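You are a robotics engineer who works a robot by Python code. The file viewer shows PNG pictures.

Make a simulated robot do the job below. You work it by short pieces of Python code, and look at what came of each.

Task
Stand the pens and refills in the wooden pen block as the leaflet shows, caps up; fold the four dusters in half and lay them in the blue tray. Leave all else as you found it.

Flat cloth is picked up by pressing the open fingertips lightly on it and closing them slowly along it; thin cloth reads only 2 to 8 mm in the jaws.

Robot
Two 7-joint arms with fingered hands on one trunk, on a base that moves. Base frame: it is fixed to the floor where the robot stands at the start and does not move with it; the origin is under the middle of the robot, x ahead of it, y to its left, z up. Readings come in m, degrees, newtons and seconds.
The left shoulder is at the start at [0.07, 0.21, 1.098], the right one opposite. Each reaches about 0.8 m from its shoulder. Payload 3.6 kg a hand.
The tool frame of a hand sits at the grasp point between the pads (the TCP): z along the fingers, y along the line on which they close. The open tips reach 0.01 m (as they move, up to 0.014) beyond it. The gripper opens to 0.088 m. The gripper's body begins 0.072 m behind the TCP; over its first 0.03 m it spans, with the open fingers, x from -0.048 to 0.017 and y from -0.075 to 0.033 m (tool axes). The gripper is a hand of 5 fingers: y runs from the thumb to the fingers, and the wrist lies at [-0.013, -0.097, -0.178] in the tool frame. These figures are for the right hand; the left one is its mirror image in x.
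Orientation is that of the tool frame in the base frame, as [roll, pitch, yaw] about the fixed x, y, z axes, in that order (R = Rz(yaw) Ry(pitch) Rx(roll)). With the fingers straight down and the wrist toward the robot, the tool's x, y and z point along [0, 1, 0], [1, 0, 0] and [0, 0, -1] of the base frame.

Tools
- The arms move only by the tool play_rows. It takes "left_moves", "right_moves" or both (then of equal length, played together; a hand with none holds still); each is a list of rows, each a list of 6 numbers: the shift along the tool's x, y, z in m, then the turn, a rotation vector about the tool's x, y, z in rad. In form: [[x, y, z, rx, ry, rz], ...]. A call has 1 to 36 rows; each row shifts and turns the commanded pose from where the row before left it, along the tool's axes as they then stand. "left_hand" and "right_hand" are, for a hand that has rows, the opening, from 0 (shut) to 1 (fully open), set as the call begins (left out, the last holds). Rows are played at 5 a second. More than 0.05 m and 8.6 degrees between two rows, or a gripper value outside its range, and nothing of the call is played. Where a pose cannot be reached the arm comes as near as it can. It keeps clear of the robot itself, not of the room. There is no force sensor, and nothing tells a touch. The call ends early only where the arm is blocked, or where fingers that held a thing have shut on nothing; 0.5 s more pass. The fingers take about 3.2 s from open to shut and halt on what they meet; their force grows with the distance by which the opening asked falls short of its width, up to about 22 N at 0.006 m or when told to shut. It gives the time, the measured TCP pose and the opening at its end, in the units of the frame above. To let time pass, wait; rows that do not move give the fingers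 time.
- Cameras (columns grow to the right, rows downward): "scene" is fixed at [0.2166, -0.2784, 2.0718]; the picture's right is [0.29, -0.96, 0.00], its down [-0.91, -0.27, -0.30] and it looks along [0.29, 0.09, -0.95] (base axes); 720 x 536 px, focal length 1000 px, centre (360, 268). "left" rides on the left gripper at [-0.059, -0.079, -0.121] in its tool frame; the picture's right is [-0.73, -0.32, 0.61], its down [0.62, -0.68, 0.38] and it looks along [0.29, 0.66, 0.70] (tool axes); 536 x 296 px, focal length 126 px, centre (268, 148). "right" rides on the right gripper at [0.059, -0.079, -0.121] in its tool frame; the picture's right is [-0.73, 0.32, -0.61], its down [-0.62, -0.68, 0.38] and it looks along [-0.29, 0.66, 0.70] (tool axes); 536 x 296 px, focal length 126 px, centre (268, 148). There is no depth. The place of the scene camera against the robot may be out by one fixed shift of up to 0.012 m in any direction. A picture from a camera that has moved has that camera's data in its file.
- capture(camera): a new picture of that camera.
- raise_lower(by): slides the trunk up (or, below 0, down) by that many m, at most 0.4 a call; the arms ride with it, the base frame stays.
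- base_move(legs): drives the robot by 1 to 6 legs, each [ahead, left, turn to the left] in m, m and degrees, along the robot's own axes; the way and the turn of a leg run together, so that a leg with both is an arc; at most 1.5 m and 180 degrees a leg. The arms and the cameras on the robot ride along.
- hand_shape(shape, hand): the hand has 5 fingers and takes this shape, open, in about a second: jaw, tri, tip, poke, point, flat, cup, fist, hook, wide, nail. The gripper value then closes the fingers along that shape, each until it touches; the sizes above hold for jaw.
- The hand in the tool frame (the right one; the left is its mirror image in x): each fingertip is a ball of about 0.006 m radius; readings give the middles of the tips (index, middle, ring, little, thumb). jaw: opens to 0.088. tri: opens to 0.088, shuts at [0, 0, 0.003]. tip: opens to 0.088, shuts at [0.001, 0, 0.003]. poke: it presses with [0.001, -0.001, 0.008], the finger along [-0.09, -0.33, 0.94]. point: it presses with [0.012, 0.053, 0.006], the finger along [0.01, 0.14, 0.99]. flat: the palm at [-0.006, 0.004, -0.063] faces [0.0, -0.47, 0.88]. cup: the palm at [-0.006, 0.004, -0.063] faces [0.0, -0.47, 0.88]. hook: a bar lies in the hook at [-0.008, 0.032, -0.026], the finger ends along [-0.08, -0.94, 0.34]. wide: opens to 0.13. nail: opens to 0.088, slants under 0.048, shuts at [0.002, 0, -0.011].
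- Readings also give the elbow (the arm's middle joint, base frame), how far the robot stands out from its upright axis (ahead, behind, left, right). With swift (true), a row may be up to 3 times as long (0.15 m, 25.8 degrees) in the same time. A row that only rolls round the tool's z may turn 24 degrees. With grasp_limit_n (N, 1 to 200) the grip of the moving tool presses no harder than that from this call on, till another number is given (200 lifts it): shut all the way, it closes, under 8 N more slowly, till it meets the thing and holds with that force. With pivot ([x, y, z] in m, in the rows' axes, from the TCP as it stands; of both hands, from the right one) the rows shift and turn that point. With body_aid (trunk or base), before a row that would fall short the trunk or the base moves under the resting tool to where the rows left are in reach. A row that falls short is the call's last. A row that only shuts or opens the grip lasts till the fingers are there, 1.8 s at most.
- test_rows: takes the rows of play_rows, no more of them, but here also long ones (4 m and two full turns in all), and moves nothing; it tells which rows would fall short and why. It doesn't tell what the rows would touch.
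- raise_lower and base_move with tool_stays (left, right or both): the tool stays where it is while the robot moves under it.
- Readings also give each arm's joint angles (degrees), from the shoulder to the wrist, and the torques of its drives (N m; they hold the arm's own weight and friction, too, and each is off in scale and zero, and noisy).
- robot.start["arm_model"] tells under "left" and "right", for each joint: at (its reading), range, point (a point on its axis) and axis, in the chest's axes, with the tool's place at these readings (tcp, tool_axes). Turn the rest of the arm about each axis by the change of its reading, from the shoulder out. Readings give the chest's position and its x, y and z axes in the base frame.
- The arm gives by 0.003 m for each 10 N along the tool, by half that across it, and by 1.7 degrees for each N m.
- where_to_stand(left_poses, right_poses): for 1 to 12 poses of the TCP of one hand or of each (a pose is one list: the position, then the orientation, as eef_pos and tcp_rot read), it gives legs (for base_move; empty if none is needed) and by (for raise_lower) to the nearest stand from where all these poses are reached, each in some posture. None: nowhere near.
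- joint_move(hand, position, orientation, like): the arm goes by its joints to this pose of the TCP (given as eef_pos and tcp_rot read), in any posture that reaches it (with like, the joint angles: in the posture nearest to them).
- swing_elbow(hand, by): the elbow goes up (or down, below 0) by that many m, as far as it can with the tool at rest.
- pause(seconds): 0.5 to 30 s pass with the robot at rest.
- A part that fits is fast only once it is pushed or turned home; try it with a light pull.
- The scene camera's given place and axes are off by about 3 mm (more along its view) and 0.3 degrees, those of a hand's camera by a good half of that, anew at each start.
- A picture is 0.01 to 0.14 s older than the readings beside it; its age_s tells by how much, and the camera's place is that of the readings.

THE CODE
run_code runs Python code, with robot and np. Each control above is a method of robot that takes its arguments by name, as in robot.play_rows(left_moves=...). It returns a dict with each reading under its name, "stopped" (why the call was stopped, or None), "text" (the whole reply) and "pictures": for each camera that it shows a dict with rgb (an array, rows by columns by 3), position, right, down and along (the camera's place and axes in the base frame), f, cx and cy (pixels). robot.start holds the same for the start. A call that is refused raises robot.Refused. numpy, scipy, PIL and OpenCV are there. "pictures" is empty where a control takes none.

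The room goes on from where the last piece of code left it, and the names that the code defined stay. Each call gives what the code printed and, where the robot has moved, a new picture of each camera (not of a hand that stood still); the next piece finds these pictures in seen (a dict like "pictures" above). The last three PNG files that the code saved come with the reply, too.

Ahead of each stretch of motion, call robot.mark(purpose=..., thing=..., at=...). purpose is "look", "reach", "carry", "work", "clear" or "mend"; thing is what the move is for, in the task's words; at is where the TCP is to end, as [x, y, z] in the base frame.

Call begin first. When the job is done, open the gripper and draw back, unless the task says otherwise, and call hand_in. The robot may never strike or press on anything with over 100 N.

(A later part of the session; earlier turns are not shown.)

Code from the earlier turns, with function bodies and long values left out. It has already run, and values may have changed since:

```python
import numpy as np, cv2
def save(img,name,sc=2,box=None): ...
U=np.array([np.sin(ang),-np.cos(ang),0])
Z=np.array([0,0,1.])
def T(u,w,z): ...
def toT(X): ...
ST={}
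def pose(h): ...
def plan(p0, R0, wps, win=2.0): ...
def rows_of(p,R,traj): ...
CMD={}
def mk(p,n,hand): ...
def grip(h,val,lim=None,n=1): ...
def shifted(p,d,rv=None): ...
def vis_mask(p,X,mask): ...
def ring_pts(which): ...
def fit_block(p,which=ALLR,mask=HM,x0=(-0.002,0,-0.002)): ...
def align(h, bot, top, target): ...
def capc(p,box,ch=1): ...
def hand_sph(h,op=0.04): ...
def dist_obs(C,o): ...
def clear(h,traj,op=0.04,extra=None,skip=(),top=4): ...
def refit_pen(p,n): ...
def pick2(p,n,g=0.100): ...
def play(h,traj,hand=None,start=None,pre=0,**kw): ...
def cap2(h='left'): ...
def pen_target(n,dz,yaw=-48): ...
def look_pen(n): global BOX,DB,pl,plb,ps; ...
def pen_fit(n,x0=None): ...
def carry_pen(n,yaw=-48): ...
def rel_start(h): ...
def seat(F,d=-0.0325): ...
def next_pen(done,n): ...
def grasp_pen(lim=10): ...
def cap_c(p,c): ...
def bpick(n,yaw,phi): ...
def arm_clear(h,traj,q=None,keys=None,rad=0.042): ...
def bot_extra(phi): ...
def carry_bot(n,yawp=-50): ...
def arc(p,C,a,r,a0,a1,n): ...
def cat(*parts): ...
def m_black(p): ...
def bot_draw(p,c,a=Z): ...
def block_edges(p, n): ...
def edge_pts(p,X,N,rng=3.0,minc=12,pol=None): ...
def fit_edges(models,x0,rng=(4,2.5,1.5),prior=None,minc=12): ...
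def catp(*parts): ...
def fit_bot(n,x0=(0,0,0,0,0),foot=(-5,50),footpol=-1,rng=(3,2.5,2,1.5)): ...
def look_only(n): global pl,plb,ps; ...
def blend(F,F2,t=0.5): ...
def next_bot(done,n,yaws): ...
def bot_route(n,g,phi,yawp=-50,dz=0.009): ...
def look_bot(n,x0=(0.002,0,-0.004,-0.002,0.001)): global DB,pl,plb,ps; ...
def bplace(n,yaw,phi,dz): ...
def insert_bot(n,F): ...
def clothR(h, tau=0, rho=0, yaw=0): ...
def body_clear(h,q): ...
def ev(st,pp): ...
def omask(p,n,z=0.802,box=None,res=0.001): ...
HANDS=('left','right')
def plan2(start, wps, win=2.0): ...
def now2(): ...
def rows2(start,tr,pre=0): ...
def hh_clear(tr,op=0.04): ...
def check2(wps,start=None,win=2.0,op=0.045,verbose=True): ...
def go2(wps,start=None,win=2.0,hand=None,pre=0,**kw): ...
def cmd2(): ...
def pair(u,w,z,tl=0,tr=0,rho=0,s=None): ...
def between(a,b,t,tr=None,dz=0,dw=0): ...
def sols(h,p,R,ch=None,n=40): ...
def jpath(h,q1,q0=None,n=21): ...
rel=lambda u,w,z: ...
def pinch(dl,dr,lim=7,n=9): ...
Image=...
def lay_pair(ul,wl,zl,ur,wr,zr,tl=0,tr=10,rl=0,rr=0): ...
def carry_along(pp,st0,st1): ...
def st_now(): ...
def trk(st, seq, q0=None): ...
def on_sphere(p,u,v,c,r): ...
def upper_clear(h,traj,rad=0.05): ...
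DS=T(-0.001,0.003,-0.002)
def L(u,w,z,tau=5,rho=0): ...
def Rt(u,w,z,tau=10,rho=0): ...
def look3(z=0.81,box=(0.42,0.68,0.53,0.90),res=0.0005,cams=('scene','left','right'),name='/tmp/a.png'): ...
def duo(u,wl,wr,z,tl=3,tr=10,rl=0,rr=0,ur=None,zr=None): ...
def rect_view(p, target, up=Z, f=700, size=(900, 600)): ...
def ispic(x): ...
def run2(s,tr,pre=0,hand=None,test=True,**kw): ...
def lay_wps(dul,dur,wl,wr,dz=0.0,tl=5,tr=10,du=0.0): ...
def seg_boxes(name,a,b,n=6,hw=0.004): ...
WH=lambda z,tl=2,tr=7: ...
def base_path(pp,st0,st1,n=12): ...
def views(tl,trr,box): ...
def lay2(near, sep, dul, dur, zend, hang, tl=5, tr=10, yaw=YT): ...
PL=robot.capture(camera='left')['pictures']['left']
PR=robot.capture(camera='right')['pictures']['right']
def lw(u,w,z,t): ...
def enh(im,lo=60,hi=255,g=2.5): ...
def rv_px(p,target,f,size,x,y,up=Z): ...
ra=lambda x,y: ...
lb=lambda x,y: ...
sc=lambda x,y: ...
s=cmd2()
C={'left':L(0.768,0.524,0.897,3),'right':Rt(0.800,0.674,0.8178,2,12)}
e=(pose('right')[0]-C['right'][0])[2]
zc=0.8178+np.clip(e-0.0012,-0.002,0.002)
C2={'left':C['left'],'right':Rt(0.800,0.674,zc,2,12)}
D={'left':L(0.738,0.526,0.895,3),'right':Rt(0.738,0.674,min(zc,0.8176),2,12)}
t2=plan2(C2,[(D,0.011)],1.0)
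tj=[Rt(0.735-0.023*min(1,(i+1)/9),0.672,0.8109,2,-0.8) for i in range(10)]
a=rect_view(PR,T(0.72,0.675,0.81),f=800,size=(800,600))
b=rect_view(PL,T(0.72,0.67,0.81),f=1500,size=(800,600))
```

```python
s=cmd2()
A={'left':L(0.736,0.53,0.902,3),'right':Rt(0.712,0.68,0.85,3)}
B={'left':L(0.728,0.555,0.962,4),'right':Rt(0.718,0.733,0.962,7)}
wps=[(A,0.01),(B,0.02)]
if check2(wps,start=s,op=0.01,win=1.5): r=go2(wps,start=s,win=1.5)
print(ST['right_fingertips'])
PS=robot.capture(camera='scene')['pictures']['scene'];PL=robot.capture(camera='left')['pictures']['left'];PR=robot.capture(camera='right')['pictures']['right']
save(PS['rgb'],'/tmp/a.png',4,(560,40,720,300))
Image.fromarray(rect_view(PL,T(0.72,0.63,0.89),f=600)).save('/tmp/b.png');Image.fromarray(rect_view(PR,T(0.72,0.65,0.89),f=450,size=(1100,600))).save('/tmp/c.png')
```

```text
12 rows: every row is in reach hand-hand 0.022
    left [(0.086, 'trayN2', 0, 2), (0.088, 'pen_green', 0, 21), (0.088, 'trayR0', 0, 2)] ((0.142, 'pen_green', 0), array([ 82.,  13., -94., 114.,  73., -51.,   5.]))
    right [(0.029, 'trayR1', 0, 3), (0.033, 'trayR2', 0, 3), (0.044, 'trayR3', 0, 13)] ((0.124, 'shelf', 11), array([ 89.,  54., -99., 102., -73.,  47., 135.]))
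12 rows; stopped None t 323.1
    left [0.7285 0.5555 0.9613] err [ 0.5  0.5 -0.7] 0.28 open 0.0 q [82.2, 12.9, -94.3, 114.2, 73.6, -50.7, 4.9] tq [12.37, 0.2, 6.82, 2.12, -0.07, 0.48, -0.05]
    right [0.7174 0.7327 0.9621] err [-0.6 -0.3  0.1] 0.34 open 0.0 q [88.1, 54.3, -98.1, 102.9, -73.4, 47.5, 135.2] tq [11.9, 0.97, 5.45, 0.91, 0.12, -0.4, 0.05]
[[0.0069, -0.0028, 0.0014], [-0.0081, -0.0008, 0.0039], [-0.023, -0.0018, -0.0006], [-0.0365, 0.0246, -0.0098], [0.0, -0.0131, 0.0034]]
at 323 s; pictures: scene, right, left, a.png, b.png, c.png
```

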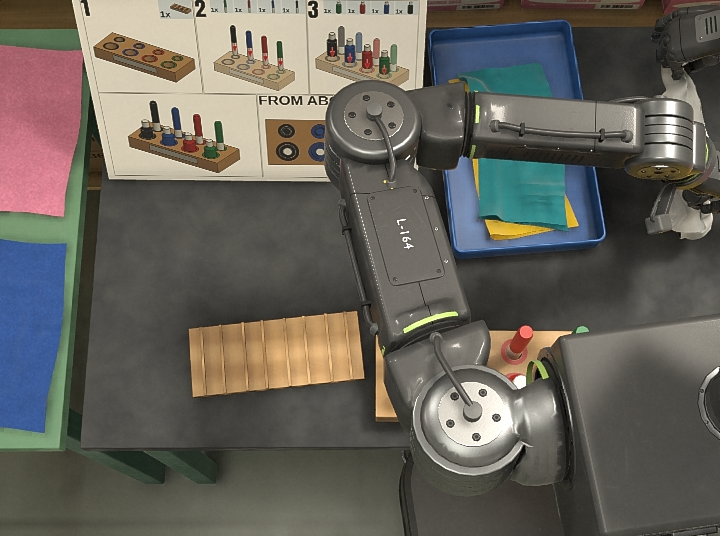

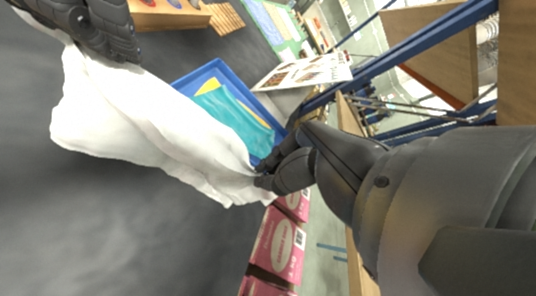

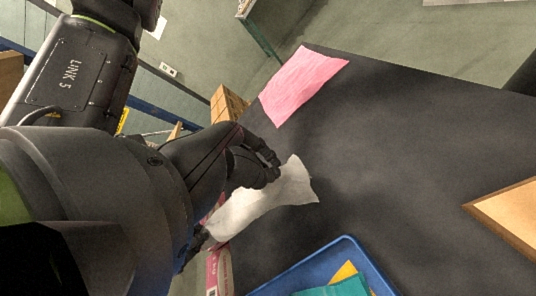

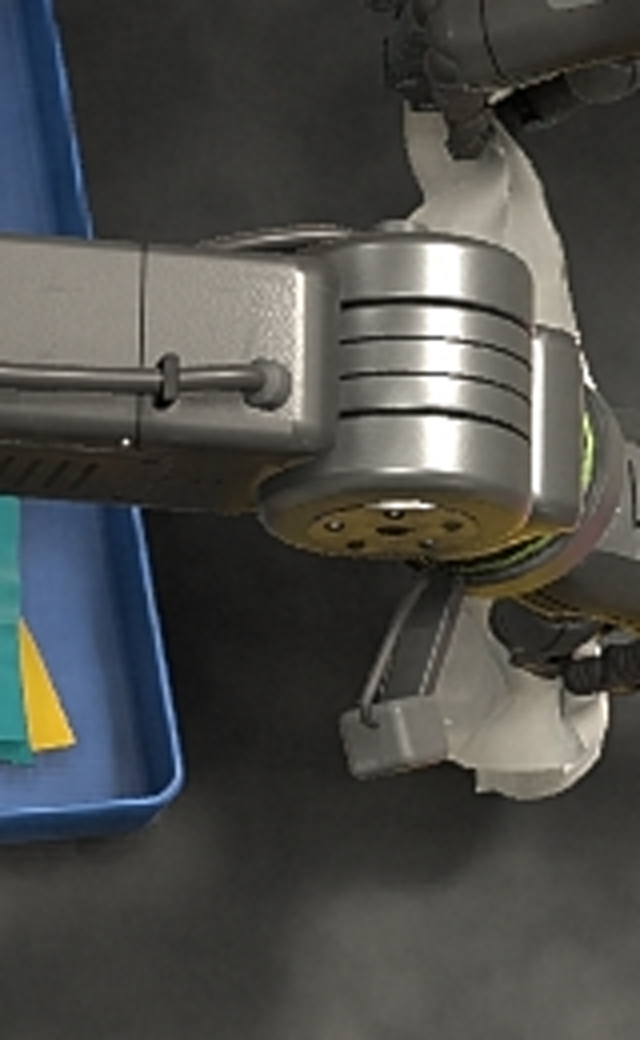

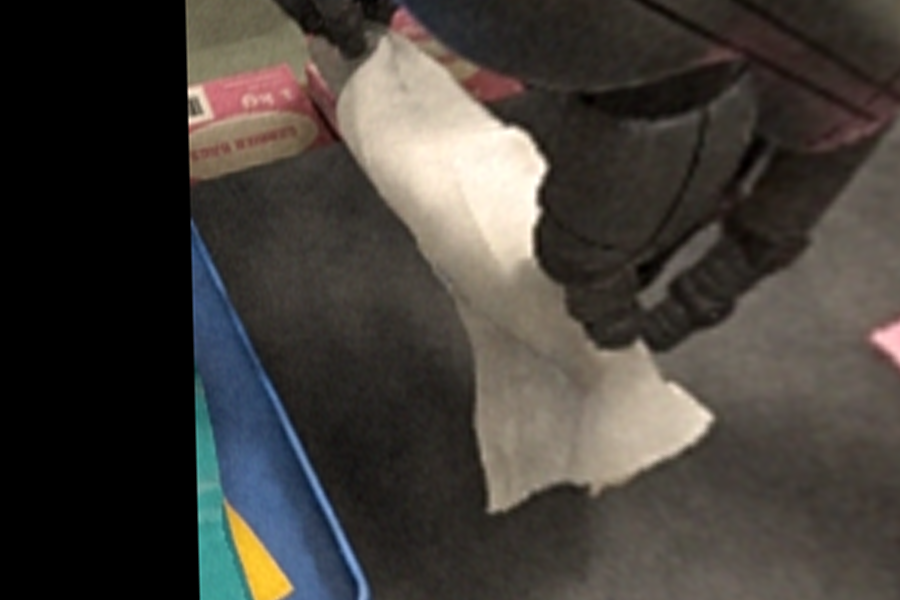

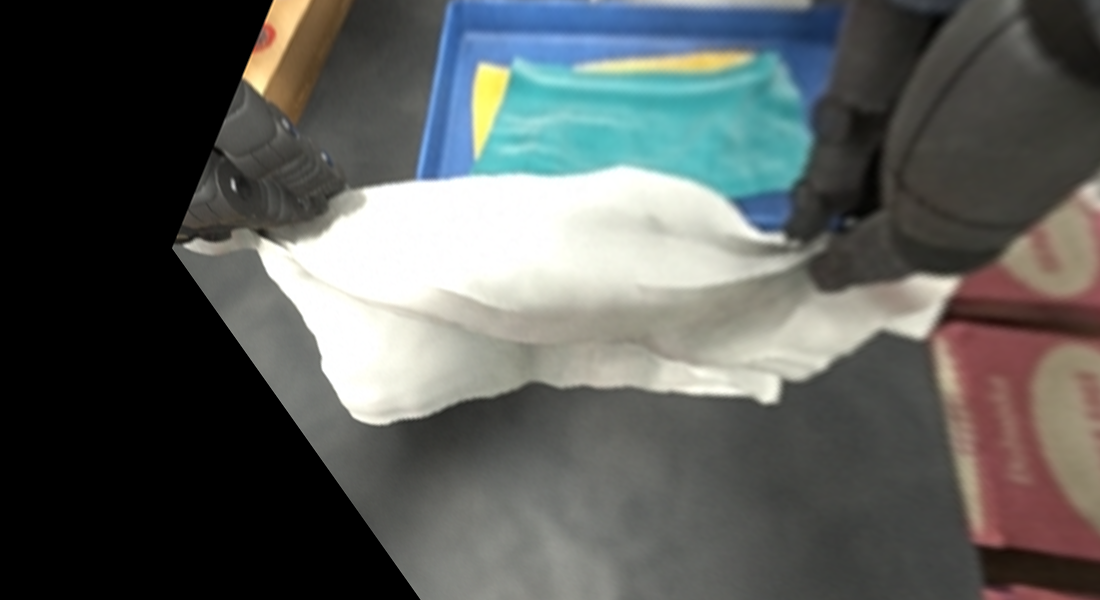

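```python
def rv_proj(p,target,f,size,X,up=Z):
    a=target-p['position'];a/=np.linalg.norm(a);r_=np.cross(a,up);r_/=np.linalg.norm(r_);d_=np.cross(a,r_);q=X-p['position']
    return (size[0]/2+f*(q@r_)/(q@a),size[1]/2+f*(q@d_)/(q@a))
pl_,pr_=pose('left')[0]-Z*0.006,pose('right')[0]-Z*0.006+U*0.007;ax=(pr_-pl_)/np.linalg.norm(pr_-pl_)
def draw_outline(p,target,f,size,hang=0.118):
    im=rect_view(p,target,f=f,size=size).copy()
    for dz,col in((0,(255,0,0)),(hang/2,(255,255,0)),(hang,(0,255,0))):
        pts=[rv_proj(p,target,f,size,pl_+ax*t-Z*dz) for t in np.linspace(-0.034,0.208,11)]
        for x,y in pts: cv2.circle(im,(int(x),int(y)),3,col,-1)
    return im
Image.fromarray(draw_outline(PL,T(0.72,0.66,0.89),800,(900,800))).save('/tmp/b.png');Image.fromarray(draw_outline(PR,T(0.72,0.66,0.89),520,(1200,600))).save('/tmp/c.png')
Image.fromarray(draw_outline(shifted(PS,DS),T(0.72,0.66,0.89),4500,(700,1200))).save('/tmp/a.png')
```

```text
at 323 s; pictures: b.png, c.png, a.png
```

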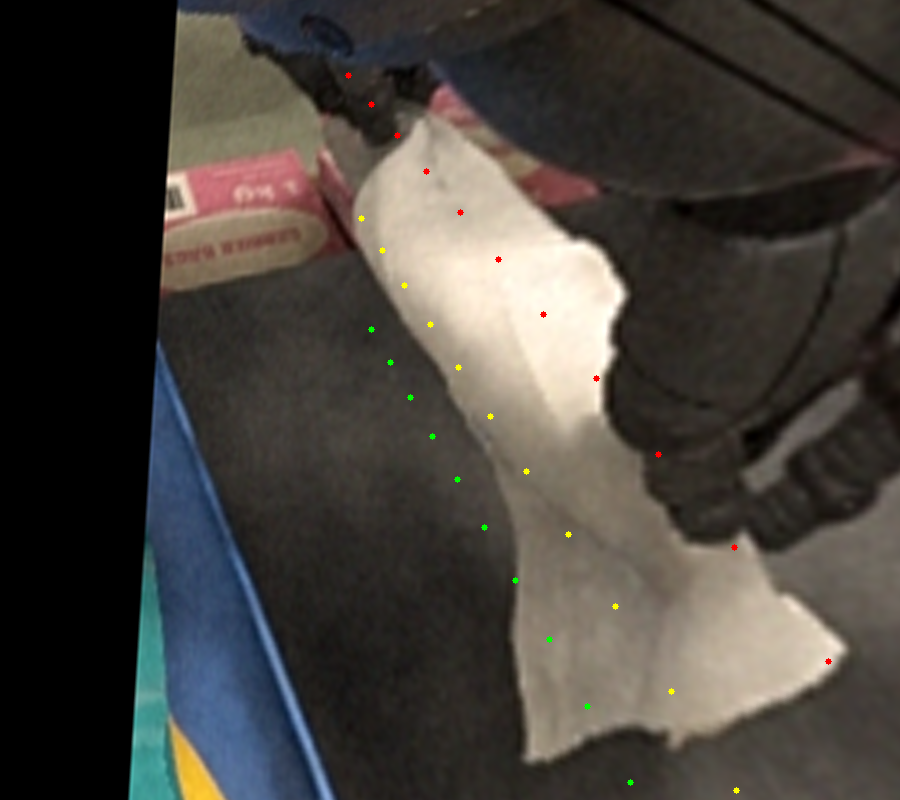

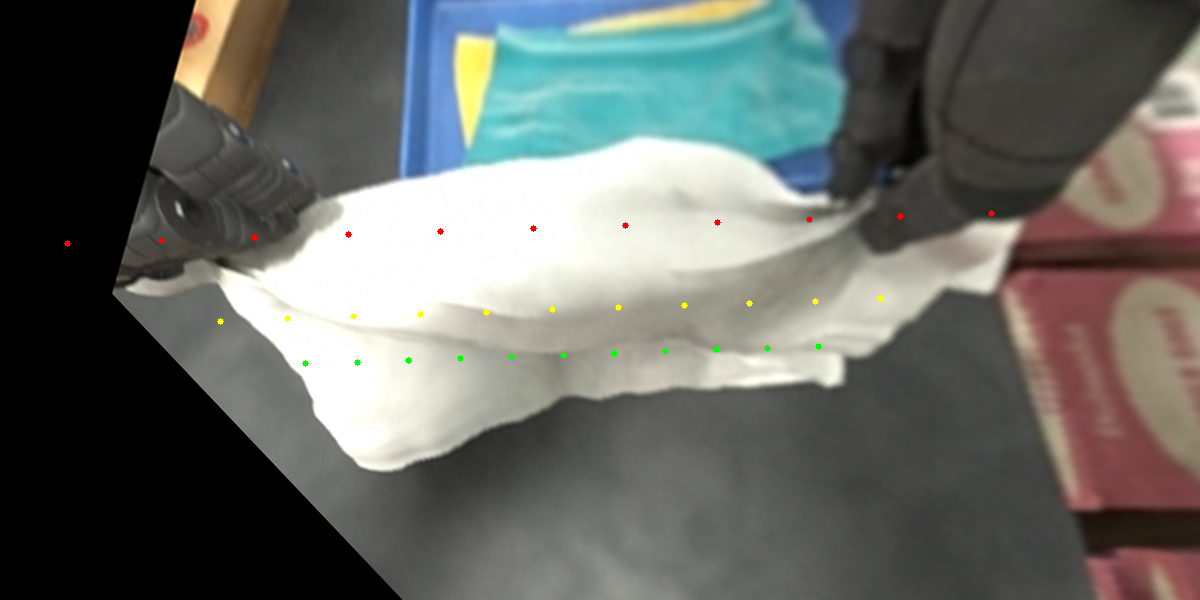

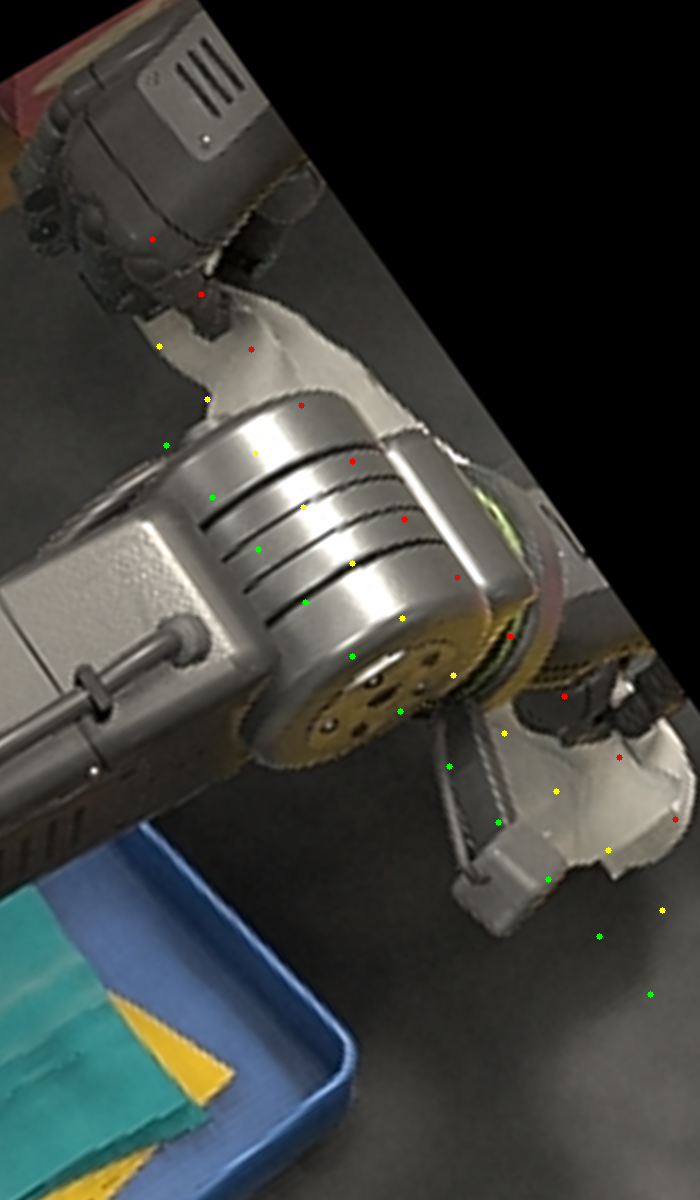

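```python
ims=[robot.capture(camera='right')['pictures']['right']['rgb'].astype(float) for _ in range(4)];print([np.abs(i-ims[0]).mean().round(2) for i in ims])
P_=dict(PR);P_['rgb']=np.mean(ims,0).astype(np.uint8)
a=rect_view(P_,T(0.73,0.735,0.91),f=1100,size=(900,700));Image.fromarray(np.hstack([a,enh(a,150,g=2)])).save('/tmp/c.png')
ims=[robot.capture(camera='left')['pictures']['left']['rgb'].astype(float) for _ in range(4)]
P_=dict(PL);P_['rgb']=np.mean(ims,0).astype(np.uint8)
a=rect_view(P_,T(0.72,0.73,0.91),f=1800,size=(700,700));Image.fromarray(np.hstack([a,enh(a,20,g=0.7)])).save('/tmp/b.png')
save(PS['rgb'],'/tmp/a.png',12,(645,50,720,115))
```

```text
[np.float64(0.0), np.float64(1.47), np.float64(4.77), np.float64(1.38)]
at 324 s; pictures: c.png, b.png, a.png
```

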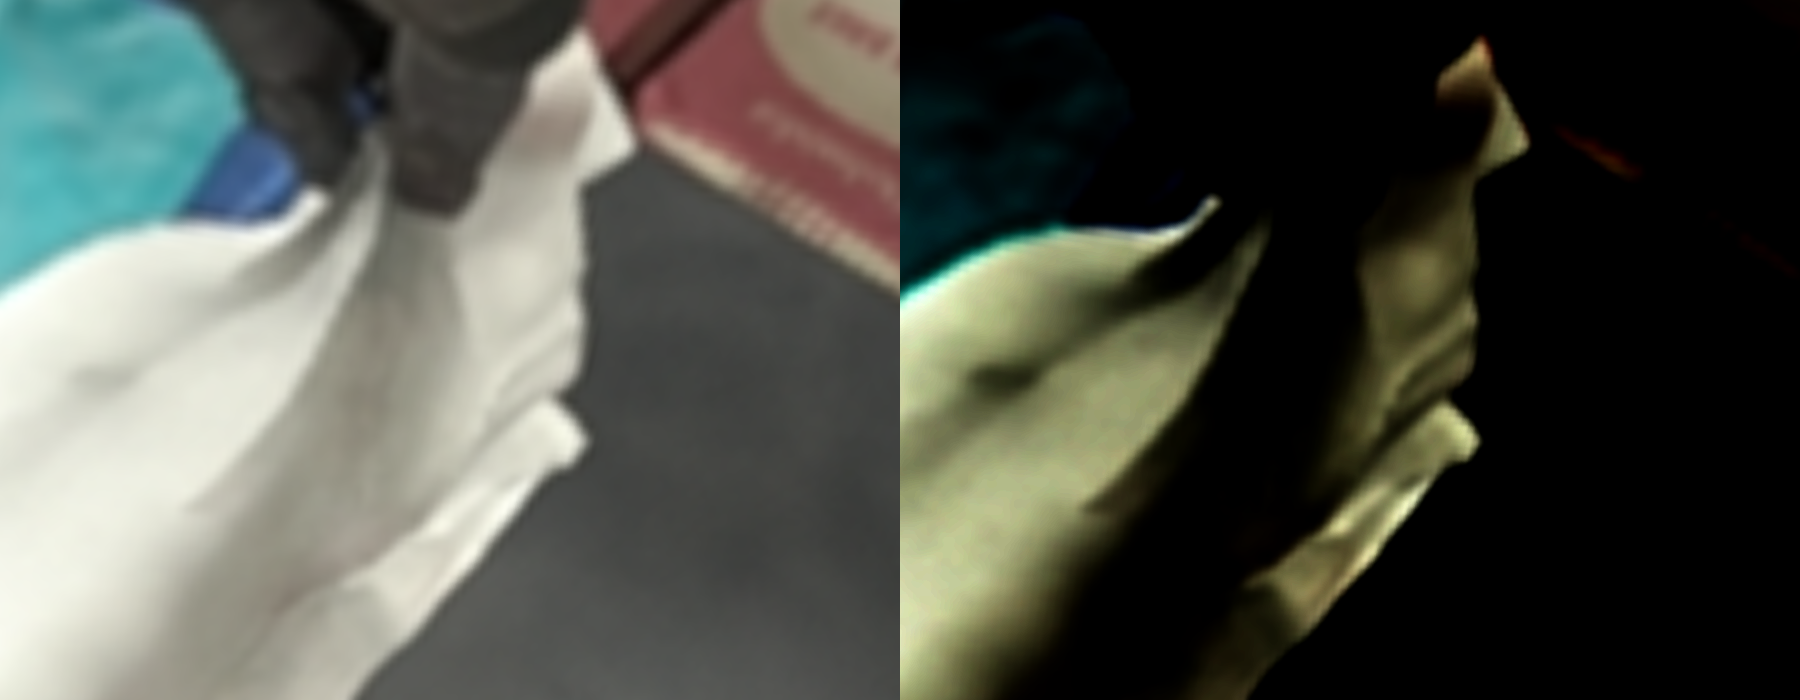

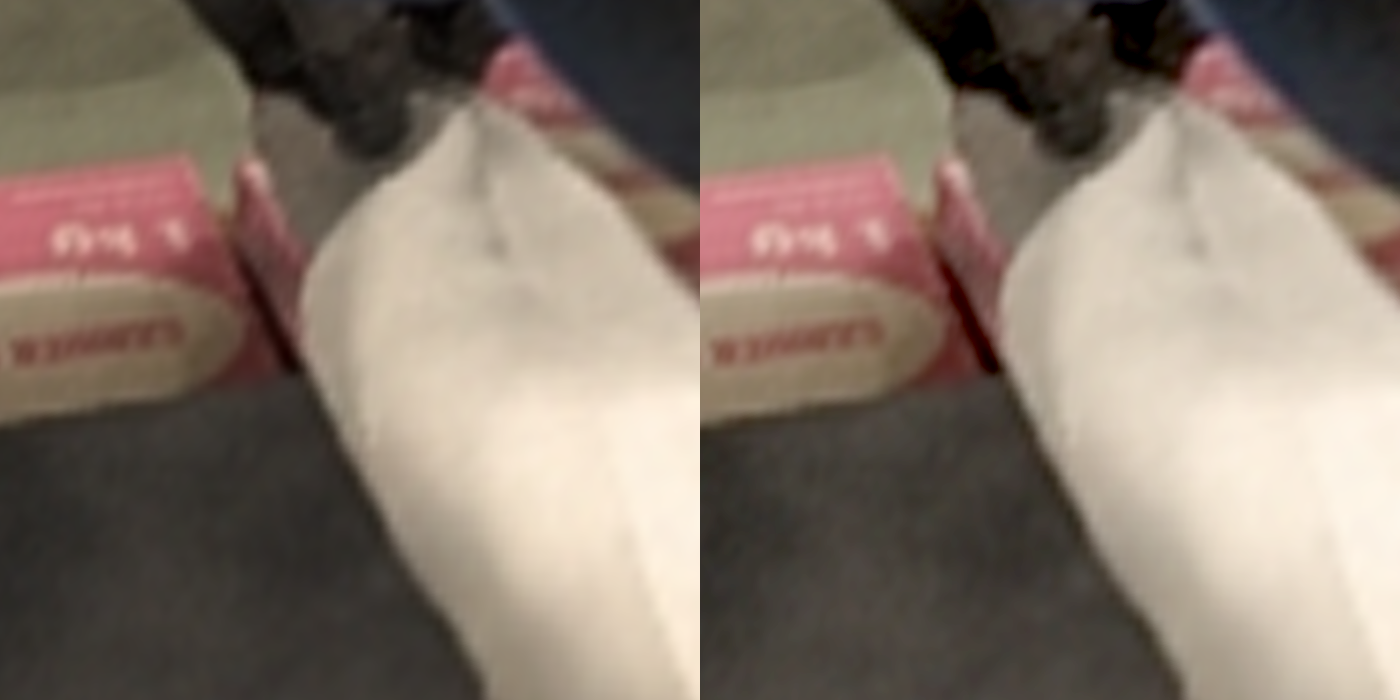

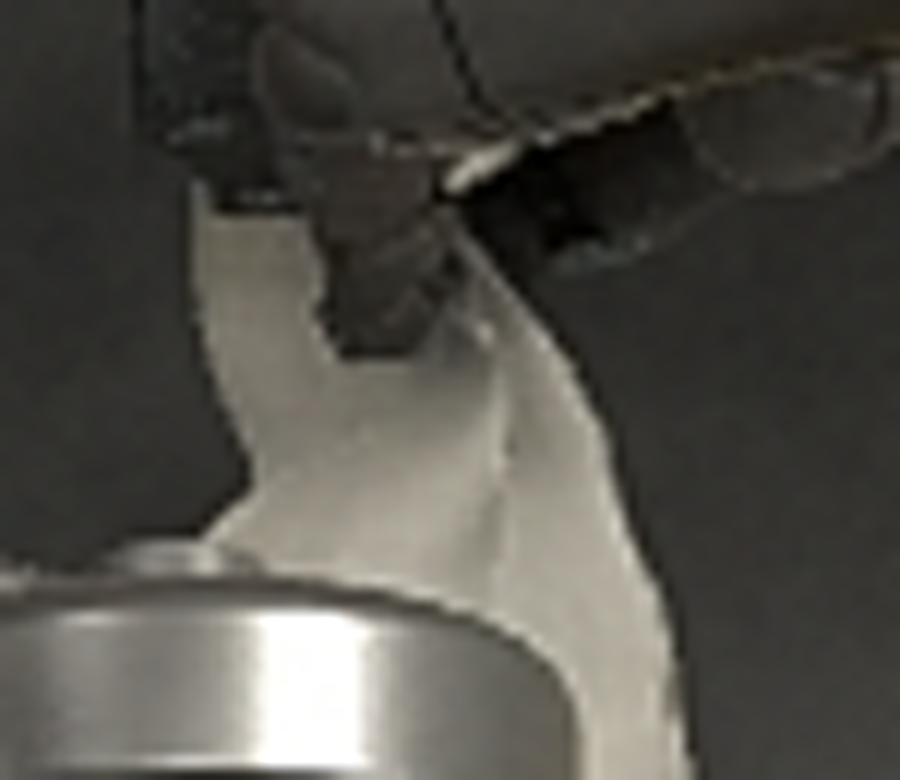

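```python
robot.mark(purpose='mend',thing='white duster: a corner is caught in the fold, lay it out again',at=[float(x) for x in T(0.705,0.72,0.822)])
s=cmd2()
def lr(a,b,tl=4,tr=5): return {'left':L(*a,tl),'right':Rt(*b,tr)}
wps=[(lr((0.77,0.575,0.955),(0.83,0.745,0.952)),0.03),(lr((0.772,0.575,0.945),(0.825,0.745,0.932)),0.015),(lr((0.765,0.575,0.93),(0.79,0.745,0.908)),0.018),(lr((0.755,0.575,0.915),(0.75,0.742,0.873)),0.018),(lr((0.745,0.575,0.90),(0.705,0.732,0.824)),0.018)]
for d,_ in wps: print(round(np.linalg.norm(d['left'][0]-d['right'][0]),3),end=' ')
if check2(wps,start=s,op=0.04,win=1.5): r=go2(wps,start=s,win=1.5)
look3(0.804,(0.63,0.91,0.52,0.82),0.0005)
```

```text
0.18 0.179 0.173 0.172 0.179 16 rows: every row is in reach hand-hand 0.019
    left [(0.08, 'trayR0', 15, 2), (0.081, 'trayN2', 15, 2), (0.09, 'trayR1', 15, 2)] ((0.176, 'pen_green', 15), array([ 76.,   9., -99., 104.,  70., -46.,  -0.]))
    right [(0.013, 'trayR2', 15, 3), (0.017, 'trayR3', 15, 3), (0.038, 'trayR4', 15, 4)] ((0.106, 'shelf', 7), array([  74.,   46., -103.,   89.,  -73.,   35.,  125.]))
16 rows; stopped None t 328.0
    left [0.7459 0.5751 0.8993] err [ 0.9  0.1 -0.7] 0.33 open 0.0 q [75.6, 9.0, -98.3, 104.2, 69.9, -46.2, -0.7] tq [12.69, -0.32, 7.03, 2.44, 0.01, 0.49, -0.11]
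    right [0.7045 0.7318 0.8245] err [-0.5 -0.2  0.5] 0.11 open 0.0 q [74.0, 45.8, -103.1, 90.3, -74.0, 35.1, 125.7] tq [11.85, 1.69, 4.85, 1.58, 0.12, -0.37, 0.02]
at 328 s; pictures: scene, right, left, a.png
```

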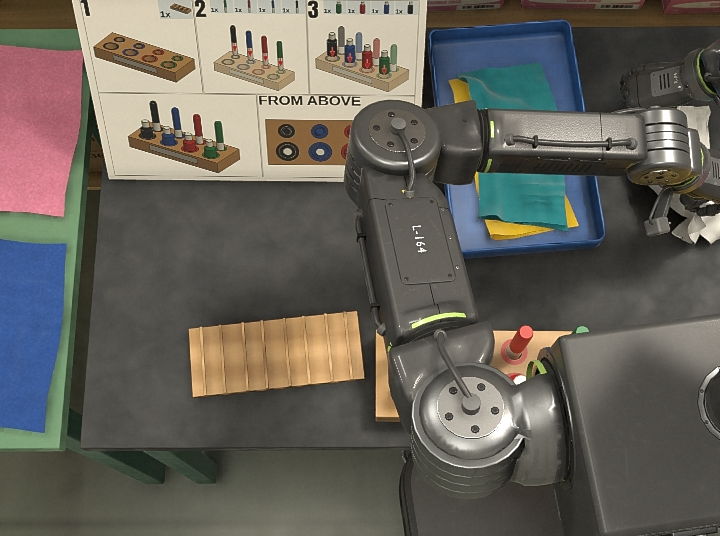

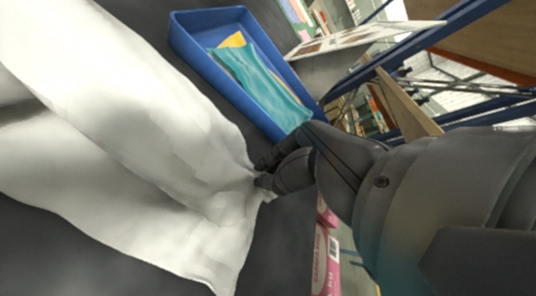

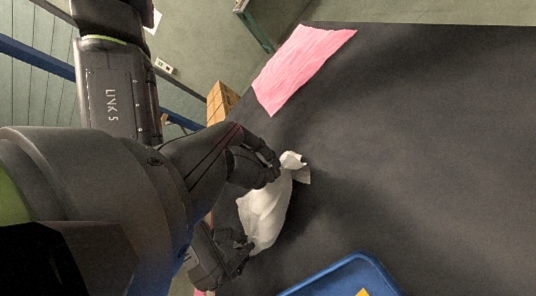

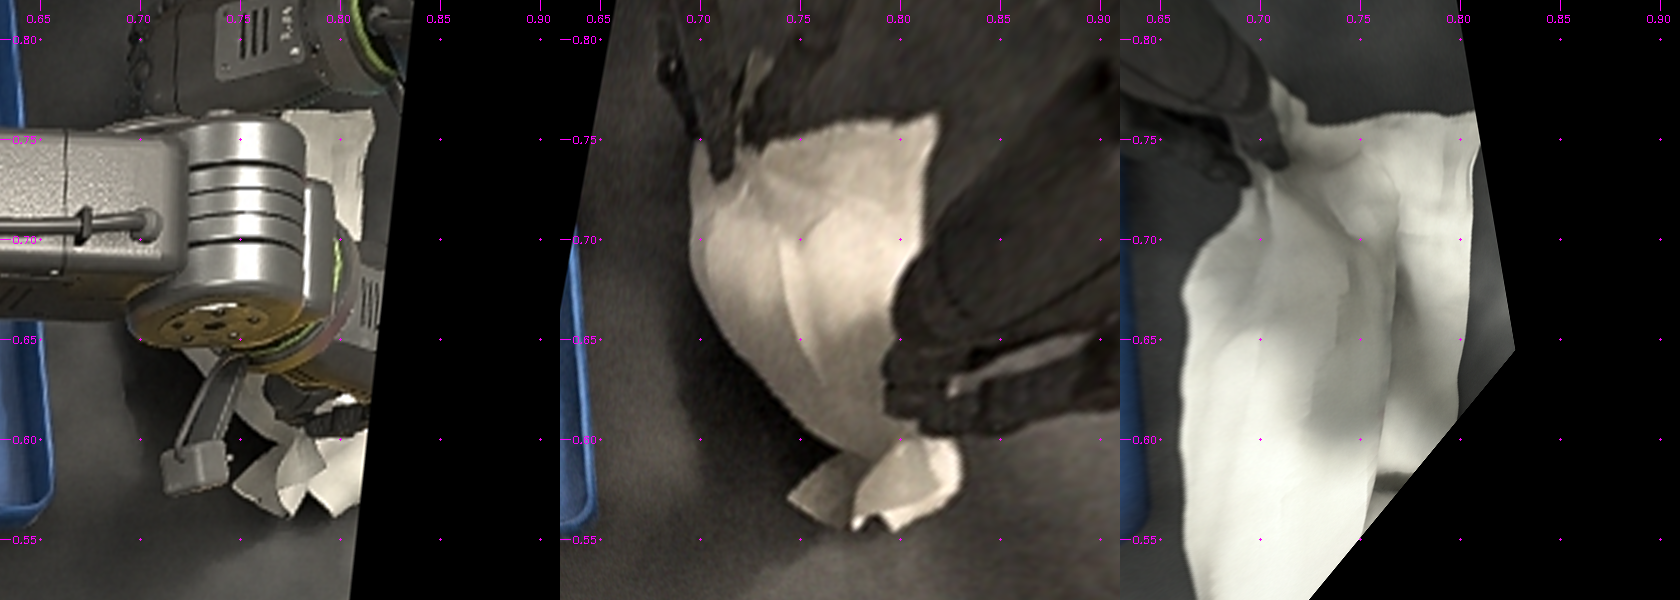

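```python
tj=plan(*CMD['right'],[(*Rt(0.712,0.733,0.835,5),0.006),(*Rt(0.725,0.735,0.858,4,2),0.014)],1.5)
r=play('right',tj,start=CMD['right'],hand=0.036/0.088,pre=4);print(ST['right_fingertips'])
look3(0.804,(0.63,0.91,0.52,0.82),0.0005)
a=rect_view(PR,T(0.73,0.735,0.82),f=800,size=(800,600));b=rect_view(PL,T(0.72,0.73,0.82),f=1500,size=(800,600));Image.fromarray(np.hstack([a,b])).save('/tmp/b.png')
```

```text
10 rows; stopped None err mm [-1.2 -0.7  0.3] deg 0.15 open 0.0362 q [78.4, 49.2, -102.7, 93.5, -73.6, 40.5, 127.7]
[[0.0048, 0.0243, 0.0034], [-0.0086, 0.0239, 0.0024], [-0.0226, 0.0251, 0.0004], [-0.0351, 0.0254, -0.0098], [0.0002, -0.0254, 0.0015]]
at 331 s; pictures: scene, right, a.png, b.png
```

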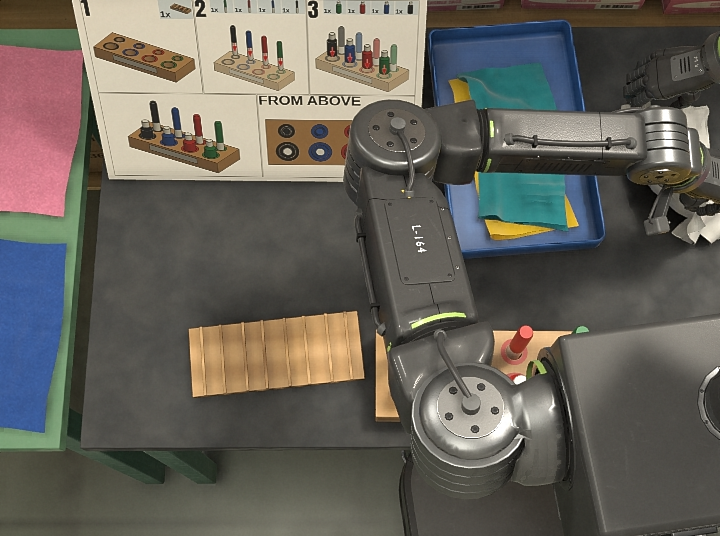

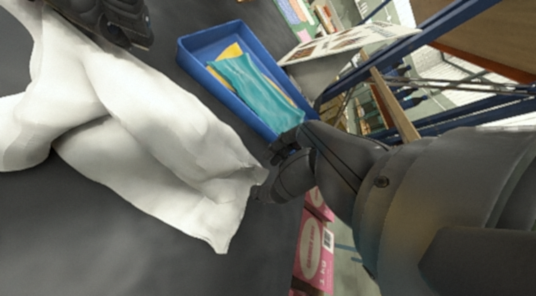

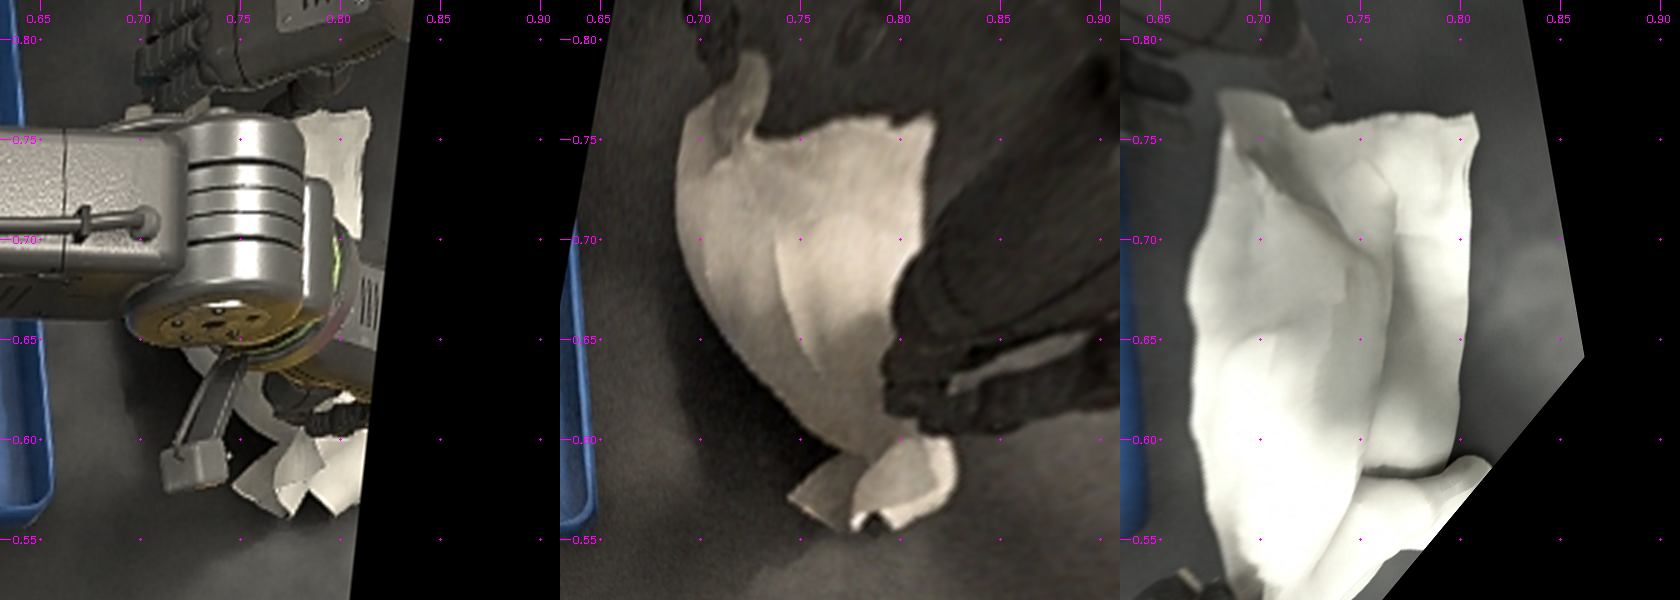

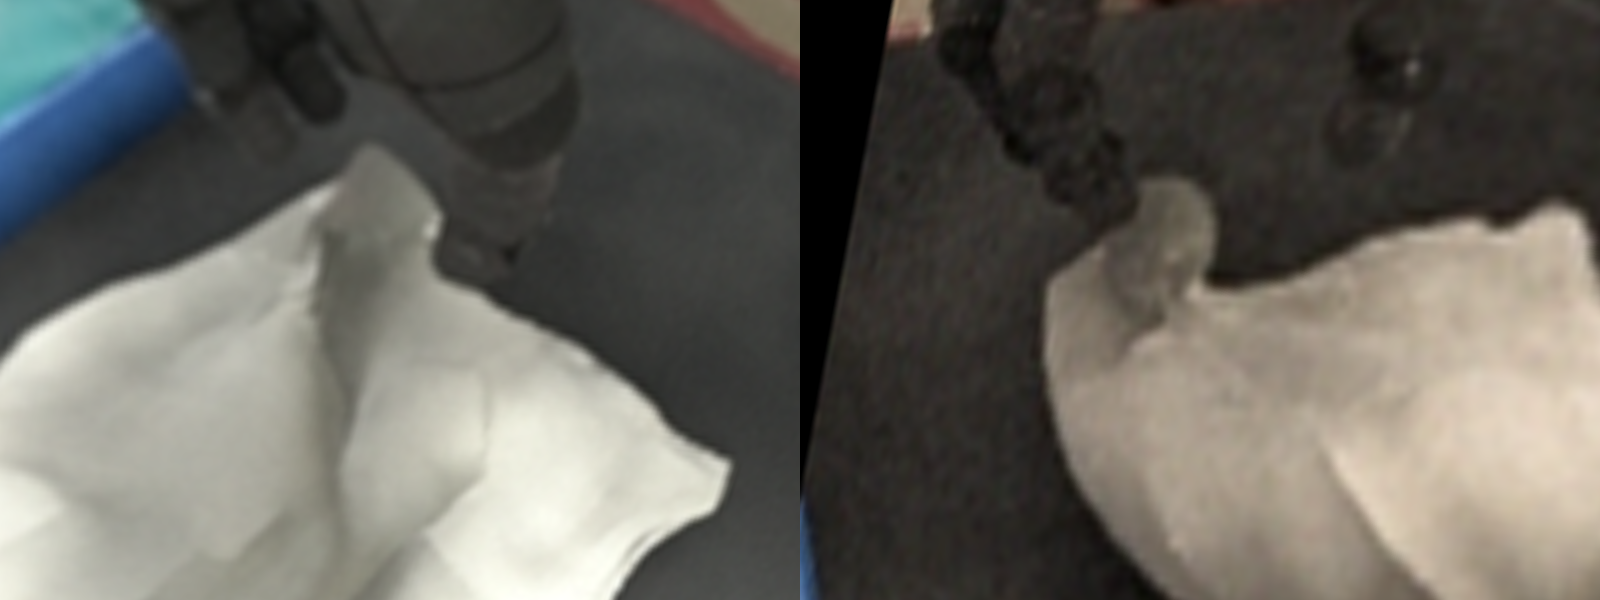

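```python
s=cmd2();LS=s['left']
A={'left':LS,'right':Rt(0.80,0.734,0.858,2,10)};B={'left':LS,'right':Rt(0.824,0.733,0.83,2,12)};C={'left':LS,'right':Rt(0.824,0.733,0.8166,2,12)}
D={'left':L(0.82,0.612,0.868,3),'right':Rt(1.004,0.733,0.8166,2,12)}
if check2([(A,0.035),(B,0.02),(C,0.006),(D,0.014)],start=s,op=0.052):
    tj=plan(*s['right'],[(*A['right'],0.035),(*B['right'],0.02),(*C['right'],0.006)],1.0)
    r=play('right',tj,start=s['right'],hand=0.053/0.088);print(ST['right_joint torques'],toT(pose('right')[0]))
    e=(pose('right')[0]-C['right'][0])[2];print(e)
    if 0.0006<e<0.003:
        r=run2(C,plan2(C,[(D,0.014)],1.0));print(ST['right_joint torques'])
look3(0.804,(0.68,1.05,0.52,0.84),0.0006,cams=('left','right'))
```

```text
22 rows: every row is in reach hand-hand 0.041
    left [(0.076, 'trayR0', 0, 2), (0.077, 'trayN2', 0, 2), (0.086, 'trayR1', 0, 2)] ((0.163, 'pen_blue', 21), array([ 71.,  -7., -98.,  79.,  77., -44., -13.]))
    right [(0.05, 'trayR2', 0, 0), (0.053, 'trayR3', 0, 3), (0.064, 'trayR4', 0, 4)] ((0.108, 'shelf', 3), array([  72.,   67., -101.,   71.,  -59.,   58.,   86.]))
8 rows; stopped None err mm [-1.   0.1  1.3] deg 0.24 open 0.0522 q [77.9, 54.3, -107.2, 88.3, -74.0, 46.0, 119.9]
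[10.63, 1.29, 4.65, 0.49, 0.14, -0.18, -0.06] [0.823  0.7331 0.8179]
0.0012999999999999678
14 rows; stopped None t 336.6
    left [0.8209 0.6127 0.8674] err [ 0.9  0.7 -0.6] open 0.0 q [66.5, -6.3, -92.7, 79.2, 72.6, -49.0, -14.6] tips [[-0.0065, 0.0083, 0.0029], [0.0093, -0.0041, 0.002], [-0.0013, -0.0011, 0.0012]]
    right [1.002  0.733  0.8176] err [-2.  0.  1.] open 0.0519 q [72.0, 67.3, -100.9, 72.0, -59.2, 57.5, 86.8] tips [[0.0048, 0.0305, 0.0037], [-0.0103, 0.0311, 0.0036], [0.0005, -0.0329, 0.0017]]
[9.15, 4.46, 3.44, -0.66, -0.22, 0.18, -0.03]
at 337 s; pictures: scene, right, left, a.png
```

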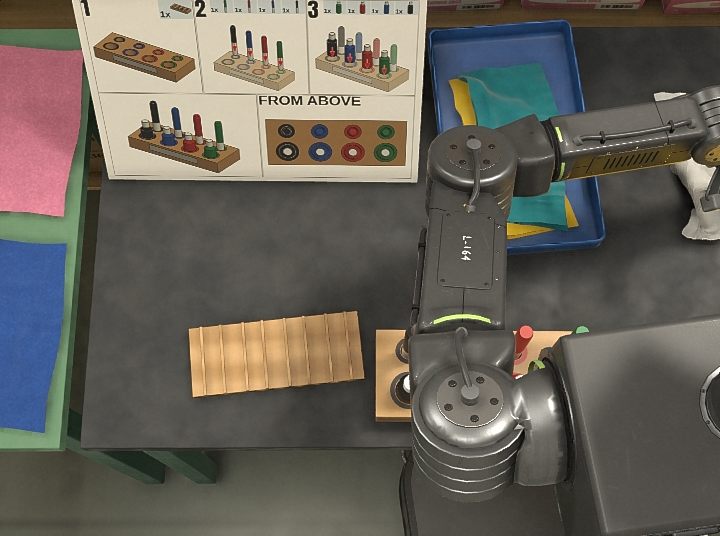

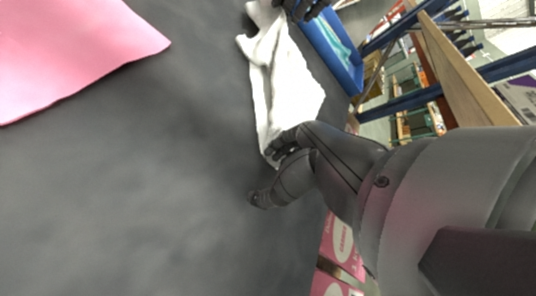

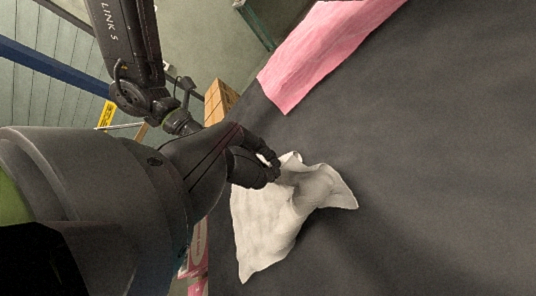

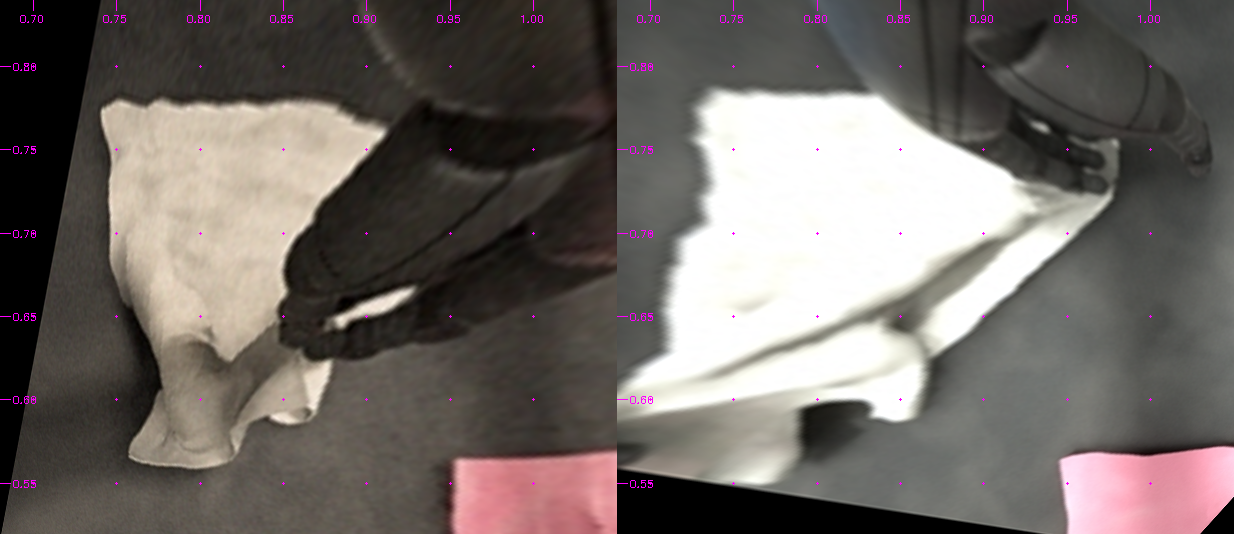

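```python
robot.mark(purpose='reach',thing='far middle of the white duster',at=[float(x) for x in T(0.864,0.745,0.81)])
tj=plan(*CMD['right'],[(*Rt(0.995,0.735,0.838,2,11),0.016),(*Rt(0.875,0.744,0.84,2,1),0.04),(*Rt(0.865,0.745,0.828,2,-0.8),0.016)],1.5)
print(hh_clear({'left':[CMD['left']]*len(tj),'right':tj},0.052),robot.test_rows(right_moves=rows_of(*CMD['right'],tj))['text'][:60])
print(hh_clear({'left':[CMD['left']]*2,'right':[Rt(0.865,0.745,0.81,2,-0.8),Rt(0.842,0.745,0.81,2,-0.8)]},0.052))
```

```text
0.069 every row is in reach
right fingertips at the last pose, as 
0.055
at 337 s; pictures: scene
```

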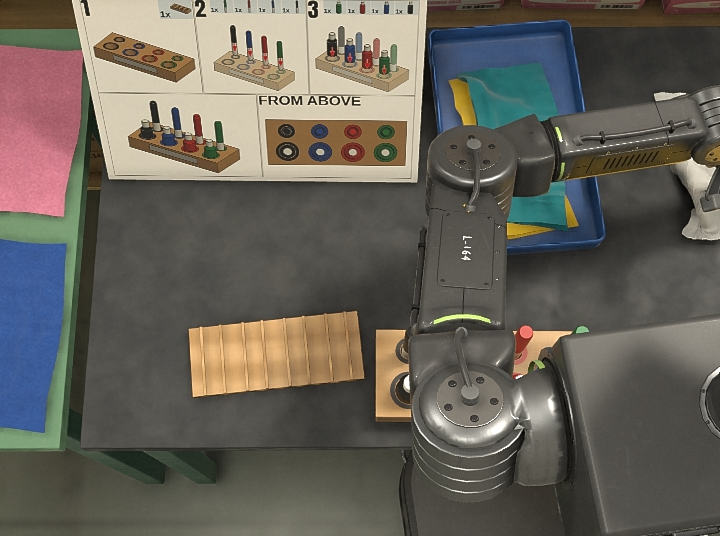

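```python
r=play('right',tj,start=CMD['right']);print(ST['right_joint torques'])
look3(0.803,(0.70,1.02,0.58,0.84),0.00055)
```

```text
7 rows; stopped None err mm [-1.2 -0.1 -0.2] deg 0.34 open 0.0528 q [71.2, 60.1, -99.1, 79.4, -52.2, 49.8, 93.5]
[10.54, 3.55, 4.97, 0.47, 0.4, -0.1, 0.01]
at 339 s; pictures: scene, right, a.png
```

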